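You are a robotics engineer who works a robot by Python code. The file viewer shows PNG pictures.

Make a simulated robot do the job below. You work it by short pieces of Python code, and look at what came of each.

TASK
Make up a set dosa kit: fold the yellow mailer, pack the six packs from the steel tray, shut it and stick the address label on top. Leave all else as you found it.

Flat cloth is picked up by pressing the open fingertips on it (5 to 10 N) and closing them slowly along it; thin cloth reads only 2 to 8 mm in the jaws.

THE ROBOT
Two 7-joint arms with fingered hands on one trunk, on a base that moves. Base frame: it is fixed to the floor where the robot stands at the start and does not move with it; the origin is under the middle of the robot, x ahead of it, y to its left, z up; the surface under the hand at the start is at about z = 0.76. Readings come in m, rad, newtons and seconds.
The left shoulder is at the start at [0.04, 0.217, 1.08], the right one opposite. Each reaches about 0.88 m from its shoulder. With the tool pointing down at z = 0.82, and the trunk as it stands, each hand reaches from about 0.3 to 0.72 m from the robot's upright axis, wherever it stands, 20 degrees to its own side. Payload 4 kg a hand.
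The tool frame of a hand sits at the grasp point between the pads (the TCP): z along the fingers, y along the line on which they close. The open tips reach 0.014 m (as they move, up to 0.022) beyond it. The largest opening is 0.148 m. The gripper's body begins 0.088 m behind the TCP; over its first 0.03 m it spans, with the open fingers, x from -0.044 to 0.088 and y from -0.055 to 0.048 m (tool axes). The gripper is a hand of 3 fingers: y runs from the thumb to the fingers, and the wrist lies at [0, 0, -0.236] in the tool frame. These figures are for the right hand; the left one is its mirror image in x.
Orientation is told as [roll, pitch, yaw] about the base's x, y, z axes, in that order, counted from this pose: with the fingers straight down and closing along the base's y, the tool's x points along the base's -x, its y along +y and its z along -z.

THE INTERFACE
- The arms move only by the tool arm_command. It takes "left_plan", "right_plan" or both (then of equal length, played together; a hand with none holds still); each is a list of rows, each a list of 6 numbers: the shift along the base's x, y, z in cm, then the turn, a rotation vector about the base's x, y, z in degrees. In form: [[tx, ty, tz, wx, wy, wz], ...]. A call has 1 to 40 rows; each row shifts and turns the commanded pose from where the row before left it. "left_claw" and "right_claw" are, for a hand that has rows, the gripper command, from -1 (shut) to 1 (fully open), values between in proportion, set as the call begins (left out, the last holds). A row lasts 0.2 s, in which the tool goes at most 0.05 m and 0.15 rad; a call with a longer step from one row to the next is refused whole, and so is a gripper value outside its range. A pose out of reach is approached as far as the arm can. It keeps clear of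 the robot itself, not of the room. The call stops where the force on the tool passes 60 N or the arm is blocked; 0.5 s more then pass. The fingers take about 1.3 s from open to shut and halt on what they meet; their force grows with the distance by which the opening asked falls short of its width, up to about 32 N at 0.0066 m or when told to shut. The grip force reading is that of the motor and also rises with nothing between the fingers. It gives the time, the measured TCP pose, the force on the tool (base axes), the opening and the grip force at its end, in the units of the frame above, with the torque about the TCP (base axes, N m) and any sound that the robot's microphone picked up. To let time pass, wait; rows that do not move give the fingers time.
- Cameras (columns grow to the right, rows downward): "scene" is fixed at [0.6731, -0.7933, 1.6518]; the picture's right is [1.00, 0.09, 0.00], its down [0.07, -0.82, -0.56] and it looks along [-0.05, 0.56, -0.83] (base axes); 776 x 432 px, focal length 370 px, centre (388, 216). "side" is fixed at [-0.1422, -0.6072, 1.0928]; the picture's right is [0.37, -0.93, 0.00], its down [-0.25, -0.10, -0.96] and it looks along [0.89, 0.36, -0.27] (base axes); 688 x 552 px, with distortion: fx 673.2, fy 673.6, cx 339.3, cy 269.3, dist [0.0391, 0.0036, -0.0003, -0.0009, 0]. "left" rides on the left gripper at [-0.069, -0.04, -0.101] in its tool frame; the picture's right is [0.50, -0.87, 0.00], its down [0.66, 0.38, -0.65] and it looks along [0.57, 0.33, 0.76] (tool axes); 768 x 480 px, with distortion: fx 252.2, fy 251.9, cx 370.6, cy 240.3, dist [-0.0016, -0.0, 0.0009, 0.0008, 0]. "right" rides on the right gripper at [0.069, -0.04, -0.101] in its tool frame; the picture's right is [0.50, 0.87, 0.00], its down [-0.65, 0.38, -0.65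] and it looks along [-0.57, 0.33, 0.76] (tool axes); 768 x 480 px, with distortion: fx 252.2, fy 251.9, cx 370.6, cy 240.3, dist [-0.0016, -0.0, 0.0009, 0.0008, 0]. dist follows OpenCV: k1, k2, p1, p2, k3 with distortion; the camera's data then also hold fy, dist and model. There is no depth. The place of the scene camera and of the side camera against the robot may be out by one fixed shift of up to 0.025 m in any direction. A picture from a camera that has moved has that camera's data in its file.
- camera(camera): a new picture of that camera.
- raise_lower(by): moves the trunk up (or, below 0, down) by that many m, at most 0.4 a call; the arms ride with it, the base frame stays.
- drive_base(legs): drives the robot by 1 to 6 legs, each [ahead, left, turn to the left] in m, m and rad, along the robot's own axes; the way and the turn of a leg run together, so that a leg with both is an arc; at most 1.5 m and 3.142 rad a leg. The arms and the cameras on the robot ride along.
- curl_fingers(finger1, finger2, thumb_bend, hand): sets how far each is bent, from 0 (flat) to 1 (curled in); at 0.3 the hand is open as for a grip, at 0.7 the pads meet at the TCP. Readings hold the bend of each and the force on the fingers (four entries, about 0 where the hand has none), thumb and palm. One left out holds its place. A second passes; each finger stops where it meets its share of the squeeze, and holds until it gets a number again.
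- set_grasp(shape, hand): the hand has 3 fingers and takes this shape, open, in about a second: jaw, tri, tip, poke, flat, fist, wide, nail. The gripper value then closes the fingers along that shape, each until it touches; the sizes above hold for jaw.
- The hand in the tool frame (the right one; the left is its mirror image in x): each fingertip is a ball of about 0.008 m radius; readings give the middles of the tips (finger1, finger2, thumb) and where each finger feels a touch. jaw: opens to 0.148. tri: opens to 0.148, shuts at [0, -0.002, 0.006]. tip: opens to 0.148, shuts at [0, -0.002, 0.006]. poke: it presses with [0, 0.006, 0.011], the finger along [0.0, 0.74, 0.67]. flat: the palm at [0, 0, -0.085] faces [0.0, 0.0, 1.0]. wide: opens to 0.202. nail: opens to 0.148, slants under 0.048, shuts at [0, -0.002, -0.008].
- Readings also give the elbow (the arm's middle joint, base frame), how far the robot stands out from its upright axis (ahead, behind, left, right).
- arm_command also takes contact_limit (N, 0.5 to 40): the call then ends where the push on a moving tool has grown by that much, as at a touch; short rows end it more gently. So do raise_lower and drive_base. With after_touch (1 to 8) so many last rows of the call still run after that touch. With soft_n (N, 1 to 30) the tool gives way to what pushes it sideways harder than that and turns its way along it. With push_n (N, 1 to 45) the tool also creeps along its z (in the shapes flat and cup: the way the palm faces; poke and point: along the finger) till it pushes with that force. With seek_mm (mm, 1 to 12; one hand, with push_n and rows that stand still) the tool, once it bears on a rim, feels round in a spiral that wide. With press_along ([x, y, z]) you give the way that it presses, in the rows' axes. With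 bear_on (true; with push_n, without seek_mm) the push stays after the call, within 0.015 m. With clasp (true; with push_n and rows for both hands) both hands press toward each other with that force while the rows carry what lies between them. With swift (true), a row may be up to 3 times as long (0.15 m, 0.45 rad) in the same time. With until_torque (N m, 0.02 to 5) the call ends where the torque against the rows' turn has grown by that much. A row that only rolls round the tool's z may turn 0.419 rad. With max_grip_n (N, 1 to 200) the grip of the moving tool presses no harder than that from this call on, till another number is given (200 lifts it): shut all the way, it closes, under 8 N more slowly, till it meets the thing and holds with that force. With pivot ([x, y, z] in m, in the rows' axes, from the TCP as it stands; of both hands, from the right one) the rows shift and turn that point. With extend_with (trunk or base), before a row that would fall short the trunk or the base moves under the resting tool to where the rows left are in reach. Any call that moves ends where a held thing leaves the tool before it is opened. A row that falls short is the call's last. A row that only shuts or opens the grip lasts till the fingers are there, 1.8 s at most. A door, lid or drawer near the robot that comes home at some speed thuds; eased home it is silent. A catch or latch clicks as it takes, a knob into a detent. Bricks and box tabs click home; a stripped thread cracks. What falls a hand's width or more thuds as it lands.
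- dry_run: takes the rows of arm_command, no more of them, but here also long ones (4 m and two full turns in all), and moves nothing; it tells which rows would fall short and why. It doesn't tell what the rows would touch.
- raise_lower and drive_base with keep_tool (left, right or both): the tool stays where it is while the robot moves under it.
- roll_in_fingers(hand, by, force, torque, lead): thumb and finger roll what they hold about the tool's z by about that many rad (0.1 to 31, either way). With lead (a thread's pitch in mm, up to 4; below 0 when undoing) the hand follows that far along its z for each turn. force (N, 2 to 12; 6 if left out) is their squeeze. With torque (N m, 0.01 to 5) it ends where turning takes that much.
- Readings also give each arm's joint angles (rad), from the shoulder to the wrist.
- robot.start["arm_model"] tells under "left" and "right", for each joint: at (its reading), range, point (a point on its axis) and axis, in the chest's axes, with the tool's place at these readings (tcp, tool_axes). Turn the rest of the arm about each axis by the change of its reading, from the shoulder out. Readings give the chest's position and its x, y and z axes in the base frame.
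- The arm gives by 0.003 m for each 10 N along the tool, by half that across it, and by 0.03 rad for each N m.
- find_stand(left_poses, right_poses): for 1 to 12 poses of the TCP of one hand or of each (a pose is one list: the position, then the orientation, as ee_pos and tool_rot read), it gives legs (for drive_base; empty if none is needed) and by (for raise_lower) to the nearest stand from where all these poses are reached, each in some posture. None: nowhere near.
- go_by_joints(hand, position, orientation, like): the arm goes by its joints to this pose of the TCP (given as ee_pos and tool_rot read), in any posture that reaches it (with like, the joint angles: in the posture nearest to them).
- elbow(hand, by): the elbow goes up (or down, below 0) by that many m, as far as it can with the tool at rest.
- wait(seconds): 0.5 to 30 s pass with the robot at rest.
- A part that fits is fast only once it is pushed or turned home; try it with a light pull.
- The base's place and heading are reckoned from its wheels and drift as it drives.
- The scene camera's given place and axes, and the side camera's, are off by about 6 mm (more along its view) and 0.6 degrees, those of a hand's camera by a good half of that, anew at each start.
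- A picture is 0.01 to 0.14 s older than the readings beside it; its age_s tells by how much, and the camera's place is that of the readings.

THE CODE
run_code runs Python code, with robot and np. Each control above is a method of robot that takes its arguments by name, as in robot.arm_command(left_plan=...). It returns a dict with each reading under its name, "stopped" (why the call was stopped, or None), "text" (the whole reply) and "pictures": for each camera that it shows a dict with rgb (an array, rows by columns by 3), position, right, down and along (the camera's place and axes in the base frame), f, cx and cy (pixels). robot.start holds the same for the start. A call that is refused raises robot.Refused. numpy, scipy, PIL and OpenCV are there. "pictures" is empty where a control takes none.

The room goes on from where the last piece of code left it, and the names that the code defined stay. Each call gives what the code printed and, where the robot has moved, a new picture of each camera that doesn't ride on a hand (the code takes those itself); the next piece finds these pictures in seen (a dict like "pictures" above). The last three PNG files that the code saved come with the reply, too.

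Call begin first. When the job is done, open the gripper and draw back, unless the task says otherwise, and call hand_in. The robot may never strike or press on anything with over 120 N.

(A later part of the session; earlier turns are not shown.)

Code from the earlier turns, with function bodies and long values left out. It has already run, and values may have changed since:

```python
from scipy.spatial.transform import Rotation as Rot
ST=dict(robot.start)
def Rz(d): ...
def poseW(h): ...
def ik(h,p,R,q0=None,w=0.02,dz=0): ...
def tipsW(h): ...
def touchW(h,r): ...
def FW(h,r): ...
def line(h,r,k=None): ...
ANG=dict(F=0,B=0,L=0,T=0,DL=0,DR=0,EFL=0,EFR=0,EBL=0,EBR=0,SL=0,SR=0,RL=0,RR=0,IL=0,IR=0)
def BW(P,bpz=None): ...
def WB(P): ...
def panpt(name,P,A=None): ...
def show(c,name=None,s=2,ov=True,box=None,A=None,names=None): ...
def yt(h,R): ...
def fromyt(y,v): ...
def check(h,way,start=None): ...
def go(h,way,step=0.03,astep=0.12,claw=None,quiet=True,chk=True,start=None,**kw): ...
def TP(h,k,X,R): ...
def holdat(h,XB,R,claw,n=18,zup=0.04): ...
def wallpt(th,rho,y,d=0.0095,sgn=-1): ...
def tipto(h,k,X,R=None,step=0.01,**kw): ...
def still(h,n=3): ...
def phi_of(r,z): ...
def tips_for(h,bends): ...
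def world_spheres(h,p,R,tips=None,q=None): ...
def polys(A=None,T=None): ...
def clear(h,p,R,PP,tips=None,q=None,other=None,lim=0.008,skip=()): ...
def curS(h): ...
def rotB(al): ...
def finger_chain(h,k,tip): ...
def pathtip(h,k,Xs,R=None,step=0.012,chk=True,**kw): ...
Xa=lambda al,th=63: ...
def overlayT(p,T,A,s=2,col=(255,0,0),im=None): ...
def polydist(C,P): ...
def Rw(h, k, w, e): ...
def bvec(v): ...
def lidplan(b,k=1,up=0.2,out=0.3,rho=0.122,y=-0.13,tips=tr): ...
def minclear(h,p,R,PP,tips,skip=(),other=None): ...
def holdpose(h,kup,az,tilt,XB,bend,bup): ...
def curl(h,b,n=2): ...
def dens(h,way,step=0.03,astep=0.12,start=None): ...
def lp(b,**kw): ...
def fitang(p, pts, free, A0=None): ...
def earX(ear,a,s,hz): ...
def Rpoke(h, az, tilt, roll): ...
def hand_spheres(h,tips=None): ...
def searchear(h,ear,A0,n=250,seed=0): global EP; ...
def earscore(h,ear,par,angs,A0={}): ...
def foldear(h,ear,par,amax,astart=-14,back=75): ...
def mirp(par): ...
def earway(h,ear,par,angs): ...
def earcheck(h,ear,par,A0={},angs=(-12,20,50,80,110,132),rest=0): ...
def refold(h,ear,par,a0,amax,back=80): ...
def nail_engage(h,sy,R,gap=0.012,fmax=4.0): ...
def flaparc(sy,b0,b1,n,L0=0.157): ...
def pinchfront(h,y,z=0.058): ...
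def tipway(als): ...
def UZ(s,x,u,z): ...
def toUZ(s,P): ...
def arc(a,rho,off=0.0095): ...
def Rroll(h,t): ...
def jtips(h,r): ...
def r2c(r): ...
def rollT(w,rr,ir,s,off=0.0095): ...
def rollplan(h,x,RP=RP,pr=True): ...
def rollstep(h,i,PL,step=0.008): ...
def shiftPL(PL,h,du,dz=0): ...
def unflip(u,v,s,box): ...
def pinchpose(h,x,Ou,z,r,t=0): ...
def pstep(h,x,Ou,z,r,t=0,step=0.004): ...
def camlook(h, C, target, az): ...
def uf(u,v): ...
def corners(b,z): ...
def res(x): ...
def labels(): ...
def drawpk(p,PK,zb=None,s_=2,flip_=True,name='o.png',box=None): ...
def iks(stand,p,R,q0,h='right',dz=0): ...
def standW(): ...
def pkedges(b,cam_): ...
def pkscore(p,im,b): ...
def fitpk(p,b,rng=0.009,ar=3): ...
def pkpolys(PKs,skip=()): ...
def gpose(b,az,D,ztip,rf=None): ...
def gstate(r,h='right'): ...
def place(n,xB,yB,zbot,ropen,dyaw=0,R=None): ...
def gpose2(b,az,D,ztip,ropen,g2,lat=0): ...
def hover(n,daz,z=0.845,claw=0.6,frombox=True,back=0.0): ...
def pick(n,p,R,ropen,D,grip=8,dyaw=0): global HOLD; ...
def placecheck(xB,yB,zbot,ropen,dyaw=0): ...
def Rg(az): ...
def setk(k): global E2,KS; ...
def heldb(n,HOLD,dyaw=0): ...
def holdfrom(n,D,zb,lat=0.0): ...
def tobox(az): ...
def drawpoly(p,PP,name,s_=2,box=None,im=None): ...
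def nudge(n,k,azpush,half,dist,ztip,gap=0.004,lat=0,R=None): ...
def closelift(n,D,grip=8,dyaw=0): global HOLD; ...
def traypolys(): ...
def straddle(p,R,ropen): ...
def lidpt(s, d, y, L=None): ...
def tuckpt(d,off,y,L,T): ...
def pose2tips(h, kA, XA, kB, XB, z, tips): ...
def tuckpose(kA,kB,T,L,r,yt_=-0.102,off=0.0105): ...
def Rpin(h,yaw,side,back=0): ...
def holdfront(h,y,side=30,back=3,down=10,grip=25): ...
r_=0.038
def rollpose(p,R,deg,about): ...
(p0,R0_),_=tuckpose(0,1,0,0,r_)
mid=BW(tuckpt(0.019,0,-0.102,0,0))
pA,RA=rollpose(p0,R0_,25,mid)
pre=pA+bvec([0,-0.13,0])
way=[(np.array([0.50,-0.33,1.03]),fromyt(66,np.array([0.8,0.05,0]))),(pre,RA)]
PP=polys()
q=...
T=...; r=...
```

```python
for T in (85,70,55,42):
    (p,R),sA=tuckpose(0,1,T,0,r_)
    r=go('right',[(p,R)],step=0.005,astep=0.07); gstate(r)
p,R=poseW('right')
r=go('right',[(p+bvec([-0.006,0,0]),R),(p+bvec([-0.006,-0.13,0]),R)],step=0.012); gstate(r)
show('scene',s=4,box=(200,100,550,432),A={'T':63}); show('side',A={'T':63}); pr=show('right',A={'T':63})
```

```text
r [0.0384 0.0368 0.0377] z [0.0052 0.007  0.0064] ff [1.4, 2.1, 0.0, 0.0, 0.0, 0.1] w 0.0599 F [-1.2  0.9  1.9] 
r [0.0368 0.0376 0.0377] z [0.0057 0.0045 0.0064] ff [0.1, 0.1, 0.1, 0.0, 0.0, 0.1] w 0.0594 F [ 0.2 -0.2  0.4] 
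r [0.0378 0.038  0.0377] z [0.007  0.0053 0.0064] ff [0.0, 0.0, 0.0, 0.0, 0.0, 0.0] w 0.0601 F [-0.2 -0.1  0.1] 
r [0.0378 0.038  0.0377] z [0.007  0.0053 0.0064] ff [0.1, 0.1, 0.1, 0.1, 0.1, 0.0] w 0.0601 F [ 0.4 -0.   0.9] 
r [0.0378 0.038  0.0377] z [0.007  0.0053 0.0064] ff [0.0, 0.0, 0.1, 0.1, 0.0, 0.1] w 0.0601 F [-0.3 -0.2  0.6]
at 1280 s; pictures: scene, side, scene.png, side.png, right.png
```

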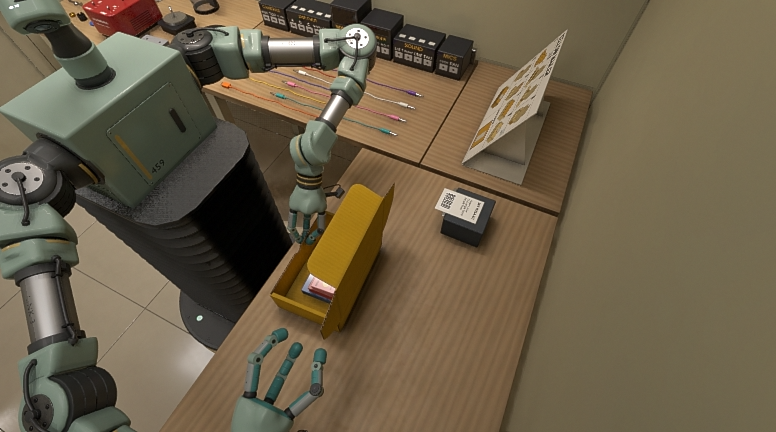

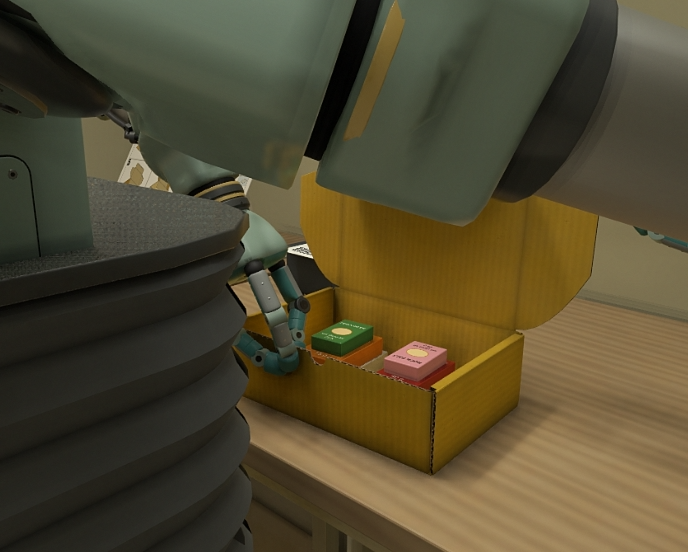

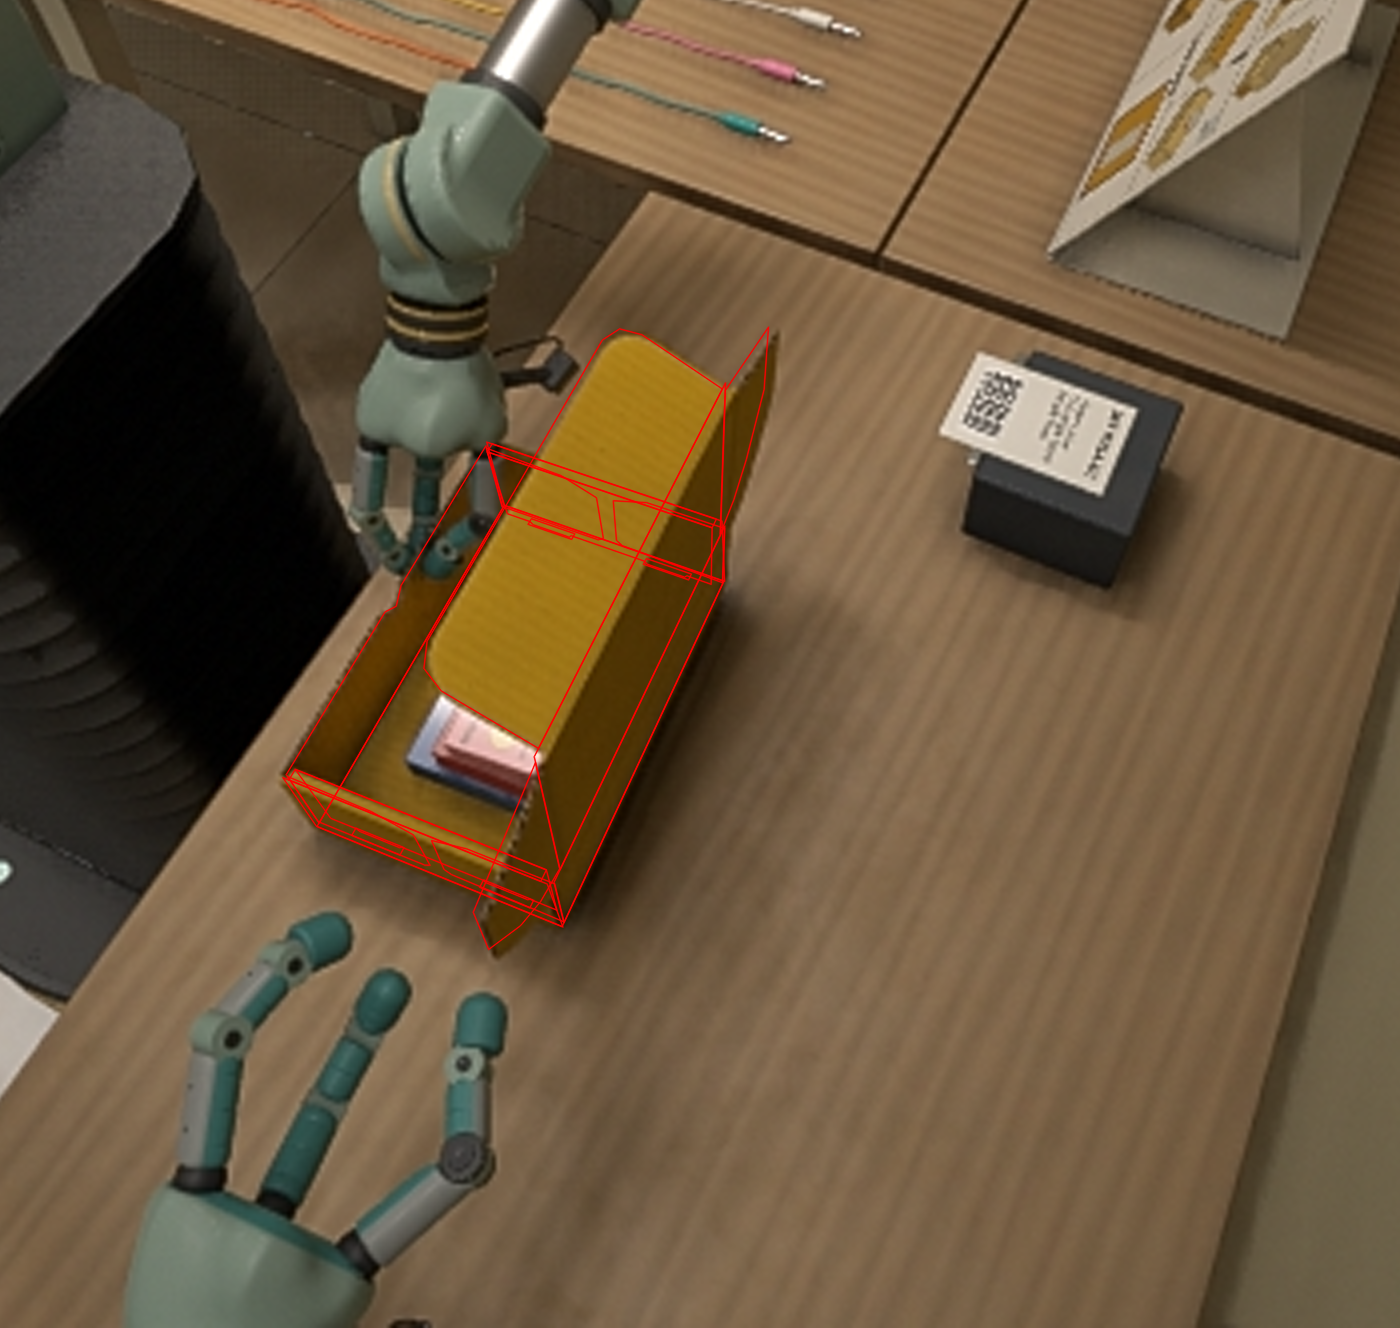

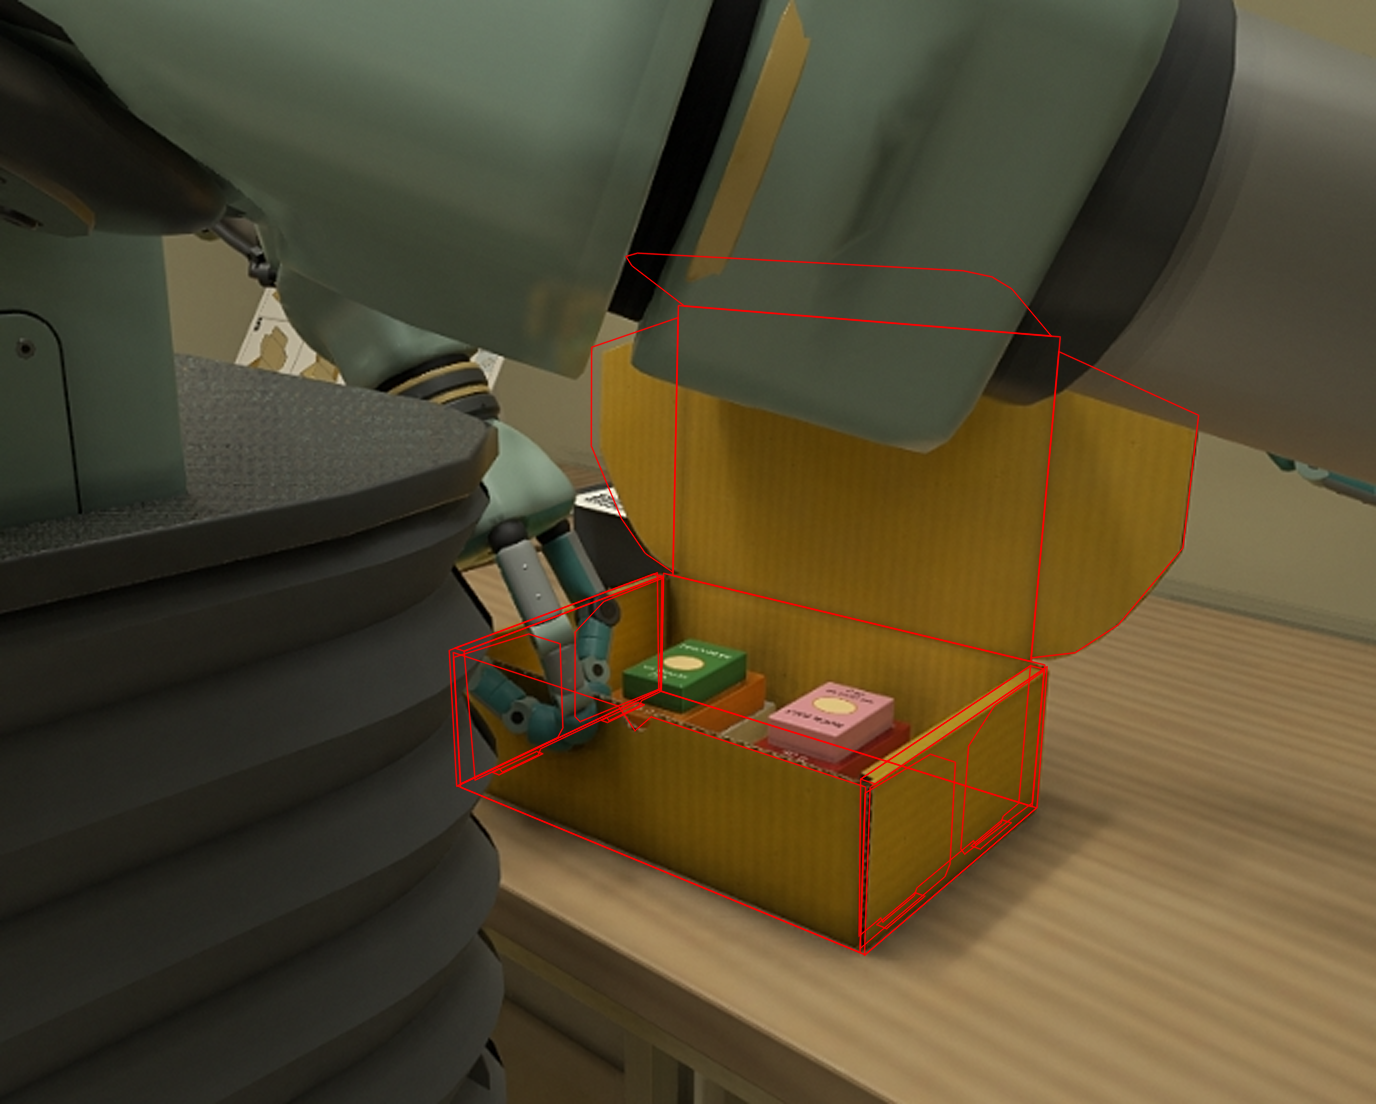

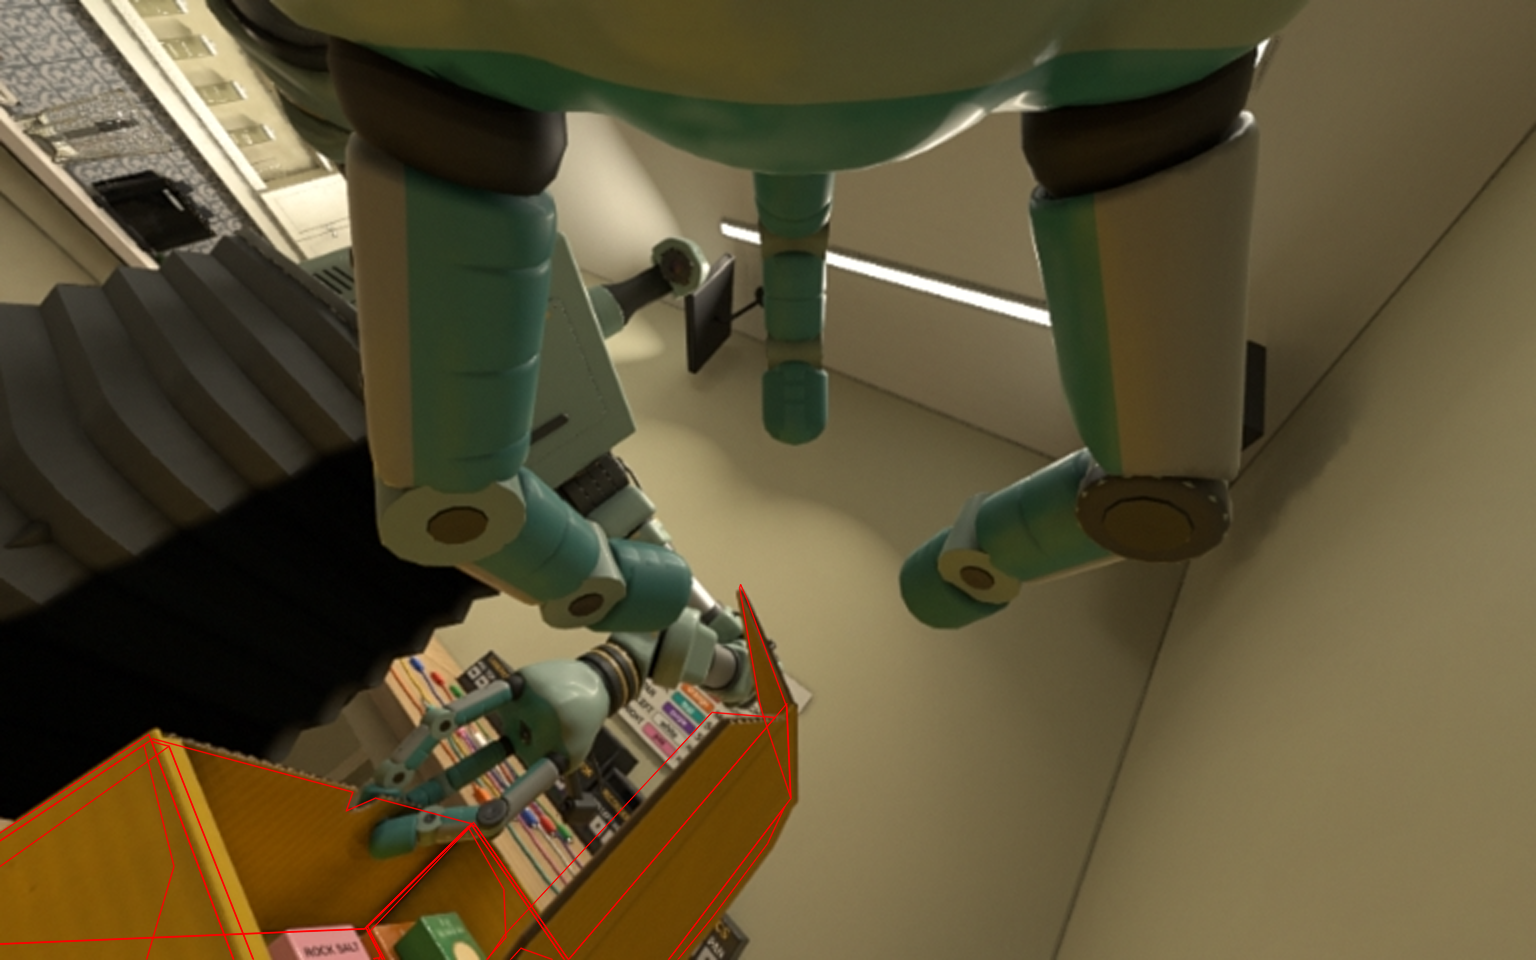

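```python
ANG.update(T=69,L=-1.5,DR=-3)
SG={'right':-1,'left':1}; DN={'right':'DR','left':'DL'}
def dustpt(h,s,d,off,L,D): return panpt(DN[h],[(0.162+s,SG[h]*(0.1175+d),-off)],{'L':L,DN[h]:D})[0]
def Lof(D): return ANG['L']+17*np.clip(D/27,0,1)*max(0,np.cos(np.radians(D)))/np.cos(np.radians(27)) if D>0 else ANG['L']
def Rside(h,tilt=15,roll=0,back=0):
    w=bvec(Rz(SG[h]*back)@np.array([0,SG[h]*np.cos(np.radians(tilt)),np.sin(np.radians(tilt))]))
    return Rw(h,1,w,bvec([np.cos(np.radians(roll)),0,np.sin(np.radians(roll))]))
def dustpath(h,R,tips,Ds,s=0.066,d=0.052):
    out=[]
    for D in Ds:
        X=BW(dustpt(h,s,d,0.0095,Lof(D),D)); out.append((X-R@np.array(tips[1]),R,{'L':Lof(D),DN[h]:D}))
    return out
h='right'; tips=jtips(h,0.04); R=Rside(h,15); q=None
print(yt(h,R),yt(h,poseW(h)[1]))
for p,R,A in dustpath(h,R,tips,[-14,0,10,20,27,40,55,70,85,94]):
    q,e1,e2=ik(h,p,R,q); PP=polys(A)
    print({k:round(v,1) for k,v in A.items()},WB(p+R@tips[1]).round(3),q.round(2),round(e1,4),clear(h,p,R,PP,tips,q,other=curS('left')),'|',clear('left',*poseW('left'),{k:PP[k] for k in('L','T','DL')},lim=0.015))
```

```text
(np.float64(-26.299999999999997), array([1.3063, 0.0845, 0.    ])) (np.float64(102.59144730225157), array([1.5644, 0.1003, 0.    ]))
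{'L': -1.5, 'DR': -14} [ 0.114 -0.166  0.142] [ 1.15  0.78 -1.36  1.1  -0.87  1.51  1.51] 0.0 f1tip/DR 1, f1dist/DR 1, f1mid/DR 6 | 
{'L': -1.5, 'DR': 0} [ 0.102 -0.169  0.143] [ 1.14  0.82 -1.36  1.16 -0.86  1.48  1.52] 0.0 f1tip/DR 0, f1dist/DR 2 | 
{'L': np.float64(5.5), 'DR': 10} [ 0.085 -0.17   0.143] [ 1.12  0.87 -1.35  1.26 -0.84  1.42  1.56] 0.0 f1tip/DR 1, f1dist/DR 3 | 
{'L': np.float64(11.8), 'DR': 20} [ 0.068 -0.17   0.141] [ 1.09  0.92 -1.34  1.34 -0.83  1.37  1.58] 0.0 f1tip/DR 1, f1dist/DR 4 | 
{'L': np.float64(15.5), 'DR': 27} [ 0.058 -0.168  0.138] [ 1.07  0.94 -1.34  1.39 -0.82  1.34  1.59] 0.0 f1tip/DR 0, f1dist/DR 4 | 
{'L': np.float64(13.1), 'DR': 40} [ 0.05  -0.163  0.137] [ 1.06  0.96 -1.34  1.44 -0.81  1.3   1.61] 0.0 f1tip/DR 1, f1dist/DR 5 | 
{'L': np.float64(9.4), 'DR': 55} [ 0.043 -0.155  0.138] [ 1.05  0.97 -1.34  1.49 -0.8   1.25  1.64] 0.0 f1tip/DR 0, f1dist/DR 5 | 
{'L': np.float64(5.0), 'DR': 70} [ 0.039 -0.144  0.141] [ 1.05  0.97 -1.34  1.53 -0.8   1.21  1.67] 0.0 f1tip/DR 0, f1dist/DR 5 | 
{'L': np.float64(0.2), 'DR': 85} [ 0.04  -0.131  0.145] [ 1.06  0.95 -1.34  1.56 -0.8   1.17  1.71] 0.0 f1tip/DR 0, f1dist/DR 5 | 
{'L': np.float64(-1.5), 'DR': 94} [ 0.04  -0.123  0.147] [ 1.06  0.94 -1.34  1.58 -0.8   1.14  1.74] 0.0 f1tip/DR 0, f1dist/DR 4 |
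at 1280 s; pictures: none, as the robot has not moved
```

```python
h='right'; tips=jtips(h,0.04); R=Rside(h,15)
P=dustpath(h,R,tips,[-14,0,10,20,27,34,40,48,55,62,70,78,85,94])
pre=P[0][0]+bvec([0,-0.06,0])
PP=polys(); q=None
for pp,RR in dens(h,[(pre,R),(P[0][0],R)],0.02,0.2):
    q,e1,e2=ik(h,pp,RR,q); c=clear(h,pp,RR,PP,tips,q,other=curS('left'),lim=0.008)
    if c: print(WB(pp).round(3),c)
go(h,[(pre,R)],claw=r2c(0.04)); print(ST['right_joint angles'])
r=go(h,[(P[0][0],R)],step=0.01,contact_limit=3); gstate(r)
for p,R_,A in P[1:7]:
    r=go(h,[(p,R_)],step=0.004); gstate(r); t=touchW(h,r); print(A,None if t is None else [None if a is None else WB(a).round(3).tolist() for a in t])
show('scene',s=4,box=(200,100,550,432),A=A); show('side',A=A); pr=show('right',A=A)
```

```text
[1.148, 0.817, -1.319, 0.949, -0.983, 1.745, 1.367]
r [0.0401 0.0399 0.0402] z [0.0053 0.0054 0.0064] ff [0.0, 0.0, 0.0, 0.0, 0.1, 0.0] w 0.0641 F [-0.1 -0.5 -0.6] 
r [0.0401 0.04   0.0402] z [0.0053 0.0049 0.0064] ff [0.0, 0.2, 0.0, 0.0, 0.0, 0.1] w 0.0638 F [-0.3 -0.3 -0.1] 
{'L': -1.5, 'DR': 0} None
r [0.0401 0.0417 0.0402] z [0.0053 0.0064 0.0064] ff [0.0, 1.4, 0.0, 0.0, 0.1, 0.1] w 0.0637 F [ 0.9 -0.2 -0.9] 
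{'L': np.float64(5.459142542197327), 'DR': 10} [None, [0.082, -0.168, 0.143], None]
r [0.0401 0.0405 0.0402] z [0.0053 0.0065 0.0064] ff [0.1, 2.1, 0.1, 0.0, 0.1, 0.0] w 0.0634 F [ 2.4 -0.3  1.1] 
{'L': np.float64(11.780673052985298), 'DR': 20} [None, [0.063, -0.169, 0.142], None]
r [0.0401 0.0397 0.0402] z [0.0053 0.0062 0.0064] ff [0.0, 2.6, 0.0, 0.0, 0.0, 0.0] w 0.0642 F [ 1.9 -0.3  1.7] 
{'L': np.float64(15.5), 'DR': 27} [None, [0.052, -0.167, 0.139], None]
r [0.0401 0.0391 0.0402] z [0.0053 0.0059 0.0064] ff [0.1, 2.9, 0.0, 0.0, 0.0, 0.0] w 0.0635 F [ 1.6 -2.2  1.5] 
{'L': np.float64(14.317660534274795), 'DR': 34} [None, [0.047, -0.165, 0.135], None]
r [0.0401 0.0395 0.0402] z [0.0053 0.0065 0.0064] ff [0.1, 2.7, 0.0, 0.1, 0.0, 0.1] w 0.0639 F [ 1.7 -1.8  1. ] 
{'L': np.float64(13.11578022100934), 'DR': 40} [None, [0.043, -0.161, 0.136], None]
at 1298 s; pictures: scene, side, scene.png, side.png, right.png
```

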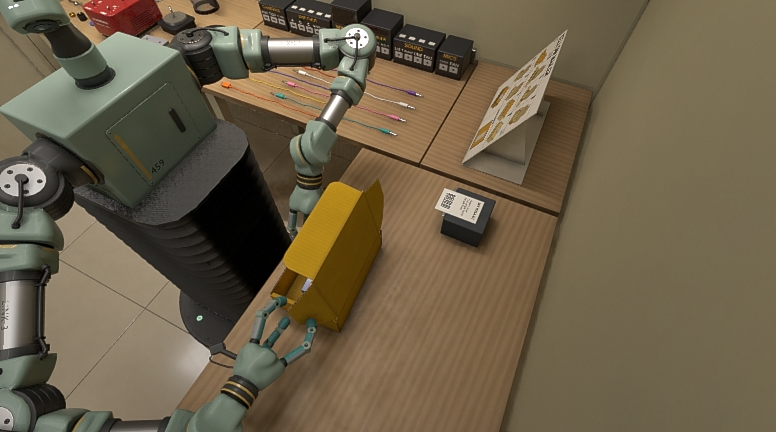

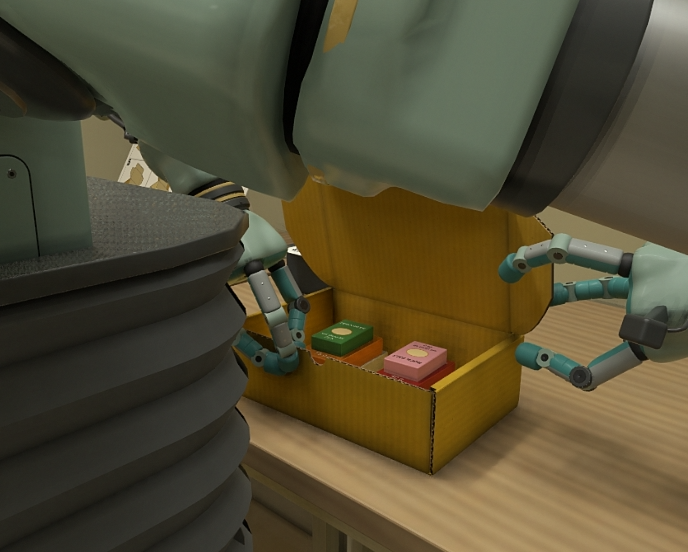

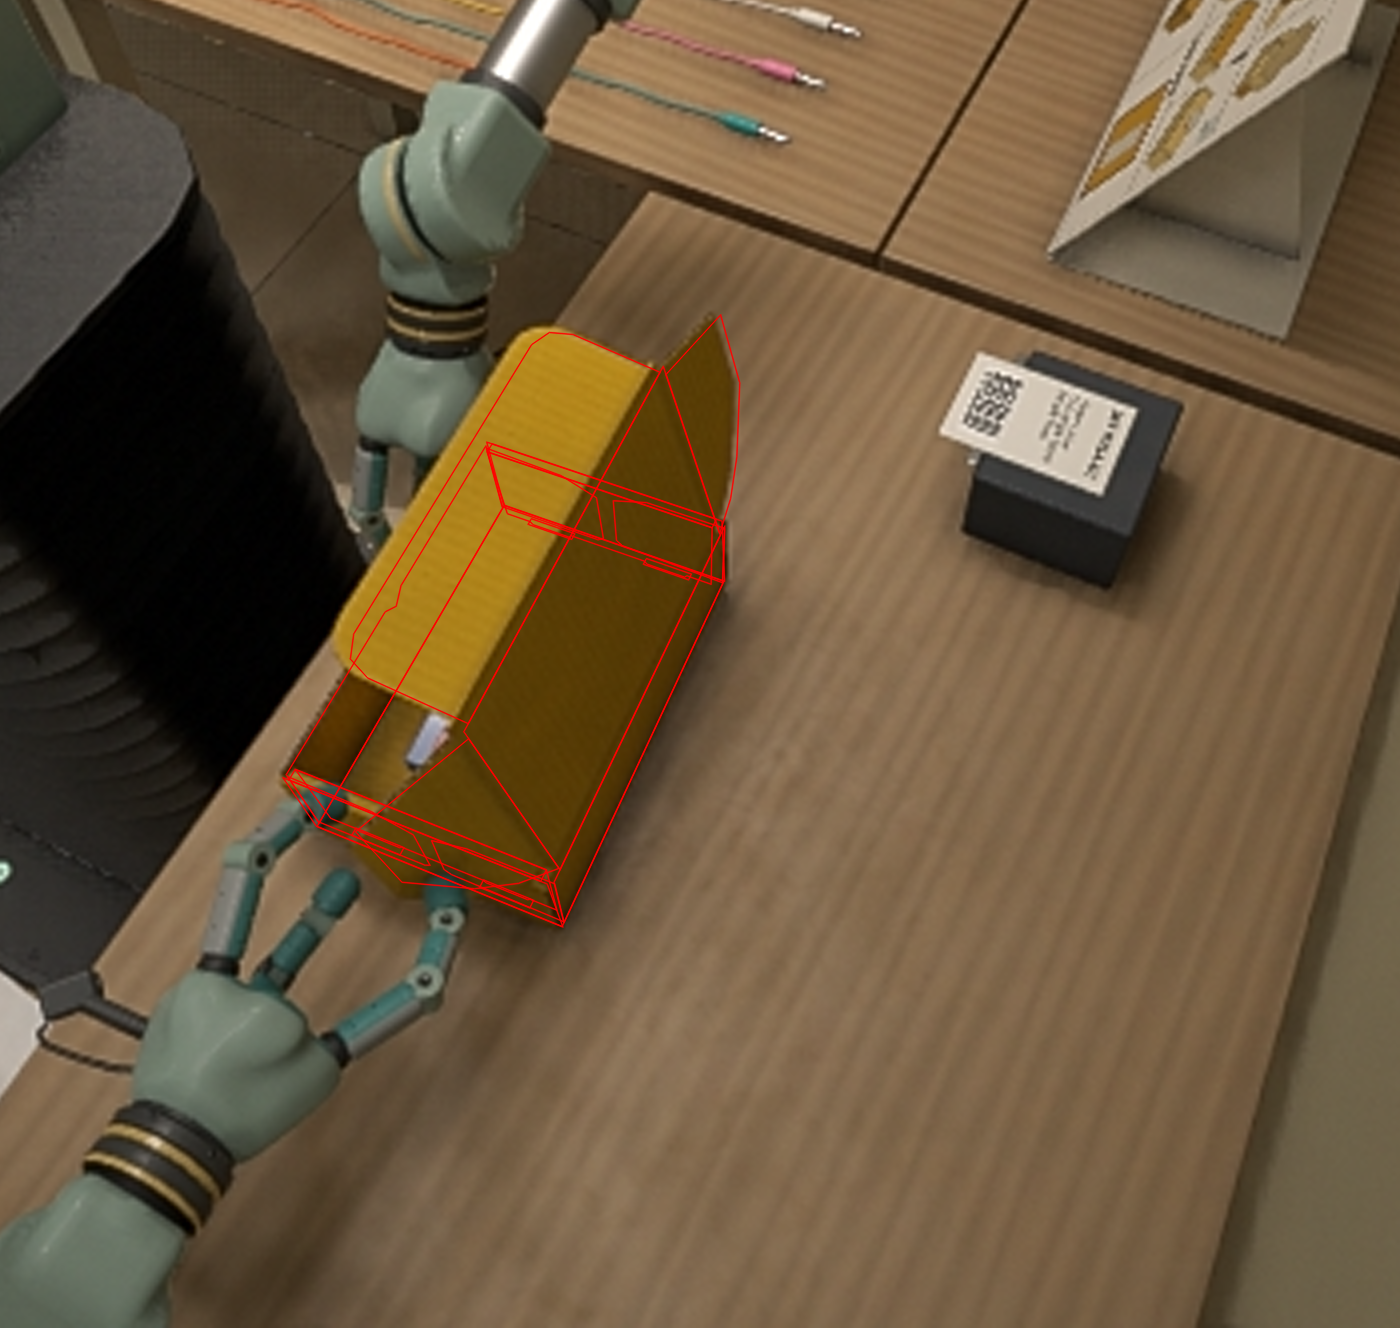

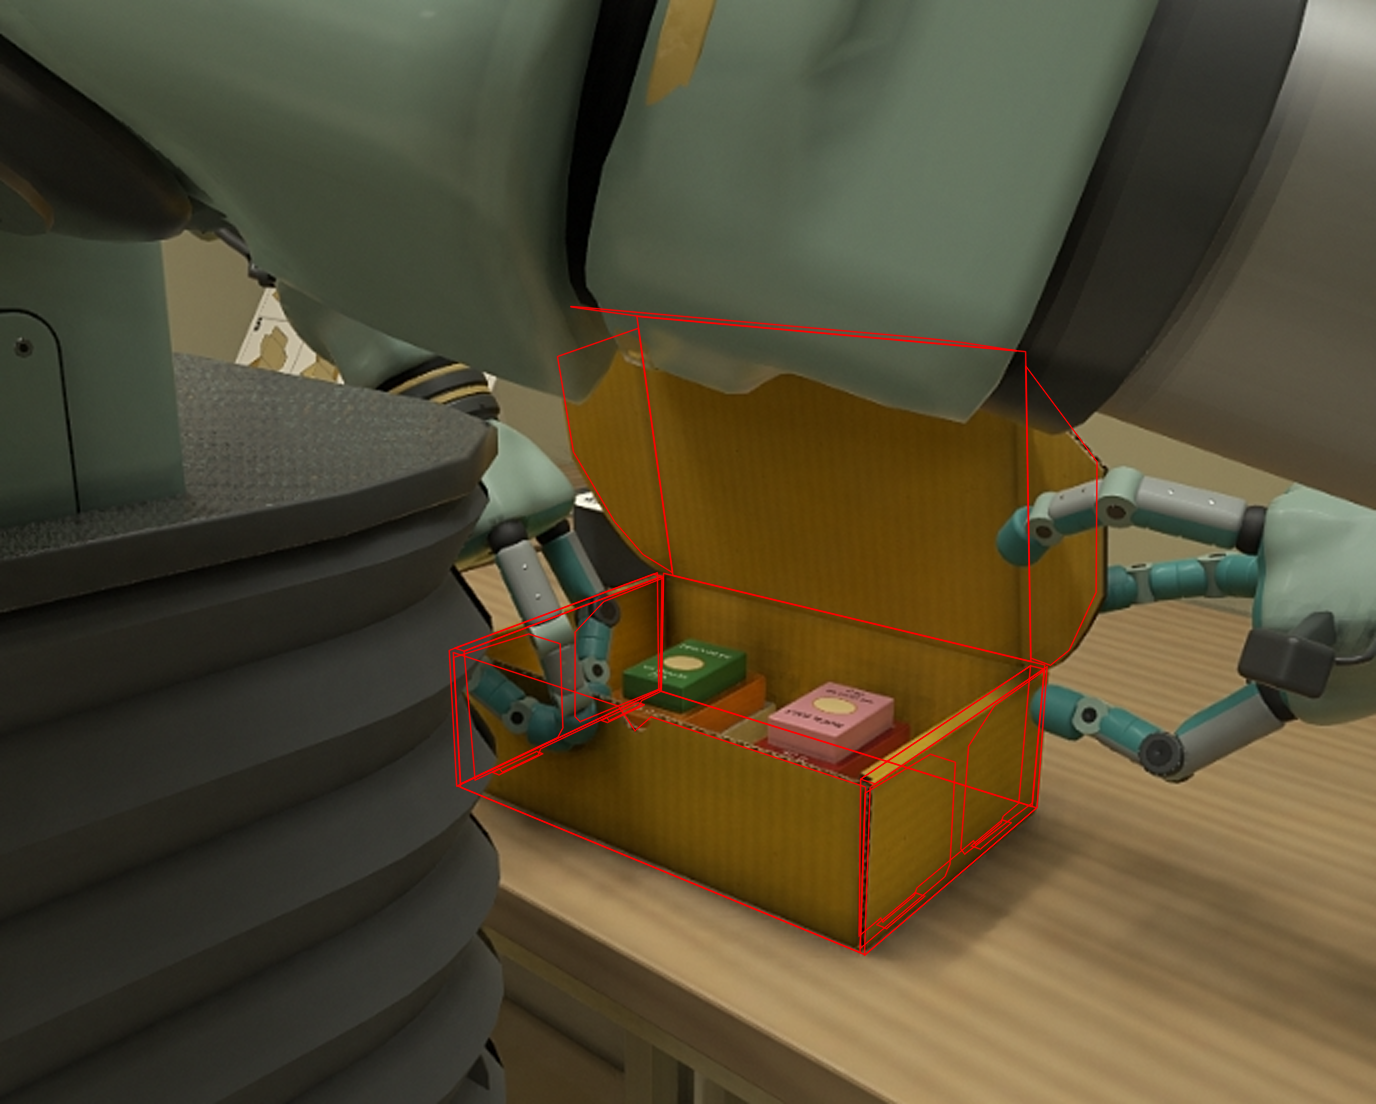

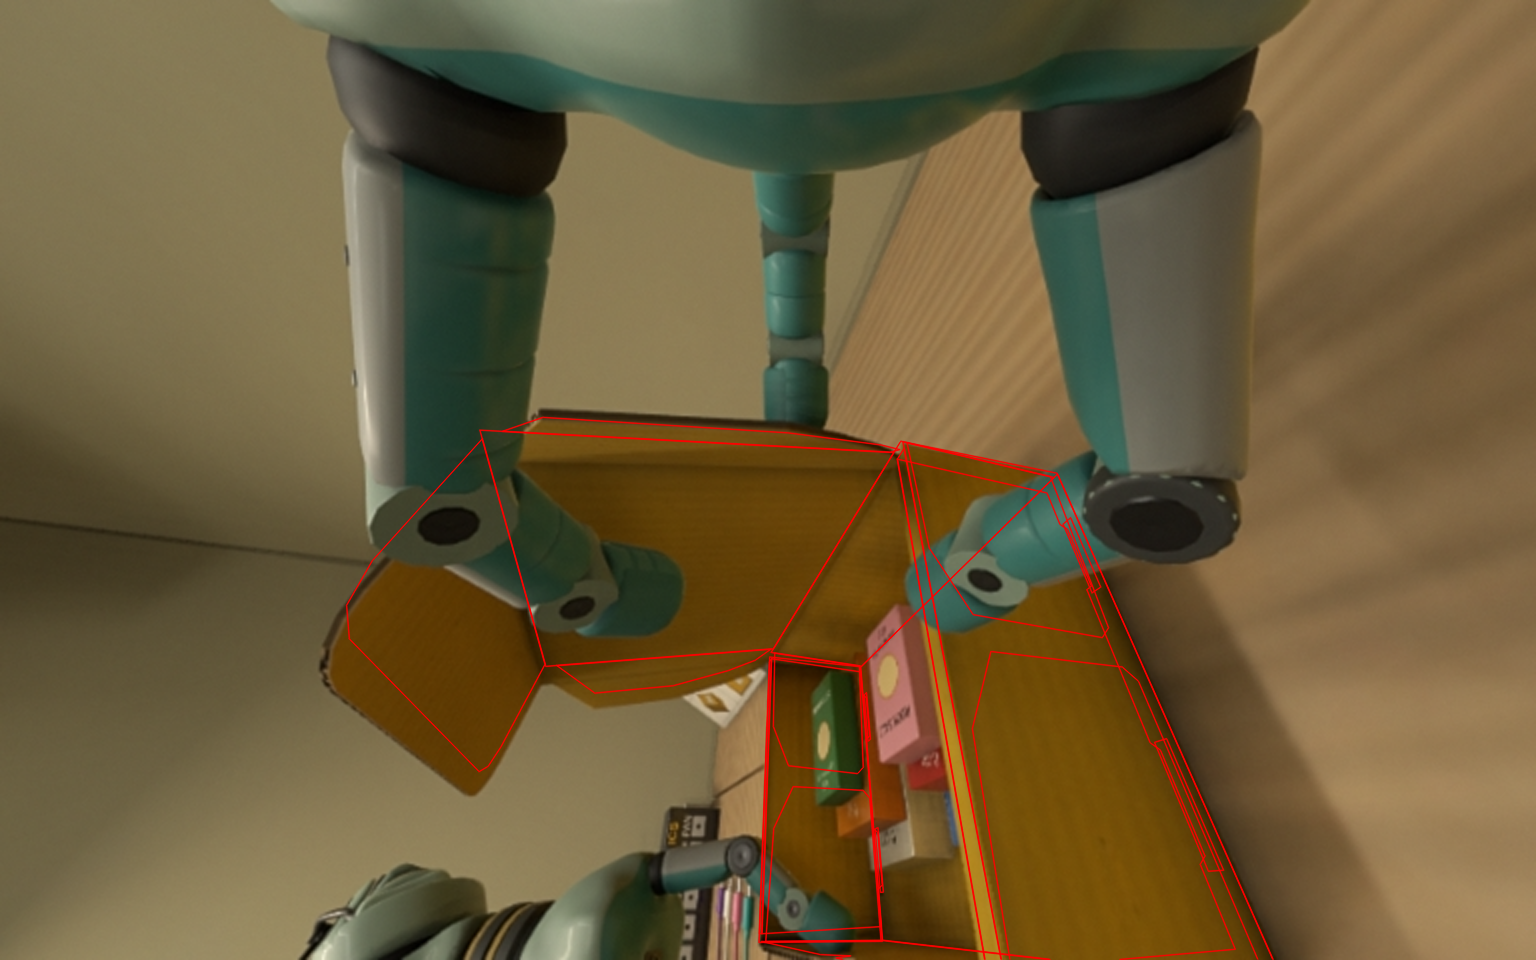

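```python
def Lof(D): return ANG['L']+(2 if D>60 else 0)+20*np.clip(D/27,0,1)*max(0,np.cos(np.radians(D)))/np.cos(np.radians(27)) if D>0 else ANG['L']
P=dustpath(h,R,tips,[48,55,62,70,78,85,94])
for p,R_,A in P:
    r=go(h,[(p,R_)],step=0.004); gstate(r); t=touchW(h,r); print(A,None if t is None else [None if a is None else WB(a).round(3).tolist() for a in t])
show('scene',s=4,box=(200,100,550,432),A=A); show('side',A=A); pr=show('right',A=A)
```

```text
r [0.0401 0.0397 0.0402] z [0.0053 0.006  0.0064] ff [0.1, 2.9, 0.1, 0.0, 0.0, 0.0] w 0.0638 F [ 2.  -2.2  0.8] 
{'L': np.float64(13.519656718414717), 'DR': 48} [None, [0.04, -0.155, 0.136], None]
r [0.0401 0.0405 0.0402] z [0.0053 0.0061 0.0064] ff [0.0, 3.0, 0.0, 0.1, 0.0, 0.0] w 0.0639 F [ 1.4 -2.8  1.2] 
{'L': np.float64(11.37479767611188), 'DR': 55} [None, [0.04, -0.145, 0.138], None]
r [0.0401 0.0403 0.0402] z [0.0053 0.0073 0.0064] ff [0.0, 3.0, 0.1, 0.1, 0.0, 0.0] w 0.063 F [ 0.8 -2.5  0.5] 
{'L': np.float64(11.03800505475625), 'DR': 62} [None, [0.038, -0.141, 0.137], None]
r [0.0401 0.0401 0.0402] z [0.0053 0.0056 0.0064] ff [0.1, 2.8, 0.0, 0.1, 0.1, 0.1] w 0.0644 F [ 1.1 -2.4 -0.2] 
{'L': np.float64(8.177163613077255), 'DR': 70} [None, [0.037, -0.133, 0.139], None]
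r [0.0401 0.0388 0.0402] z [0.0053 0.0061 0.0064] ff [0.0, 2.7, 0.0, 0.0, 0.0, 0.0] w 0.0636 F [ 1.3 -2.  -0.4] 
{'L': np.float64(5.166894914313889), 'DR': 78} [None, [0.036, -0.127, 0.142], None]
r [0.0401 0.0389 0.0402] z [0.0053 0.006  0.0064] ff [0.0, 2.5, 0.0, 0.1, 0.0, 0.1] w 0.0635 F [ 0.5 -2.8 -0.9] 
{'L': np.float64(2.4563435369241473), 'DR': 85} [None, [0.034, -0.12, 0.146], None]
r [0.0401 0.0388 0.0402] z [0.0053 0.0057 0.0064] ff [0.0, 2.4, 0.0, 0.1, 0.0, 0.1] w 0.0639 F [ 0.  -2.1 -1. ] 
{'L': np.float64(0.5), 'DR': 94} [None, [0.036, -0.112, 0.15], None]
at 1306 s; pictures: scene, side, scene.png, side.png, right.png
```

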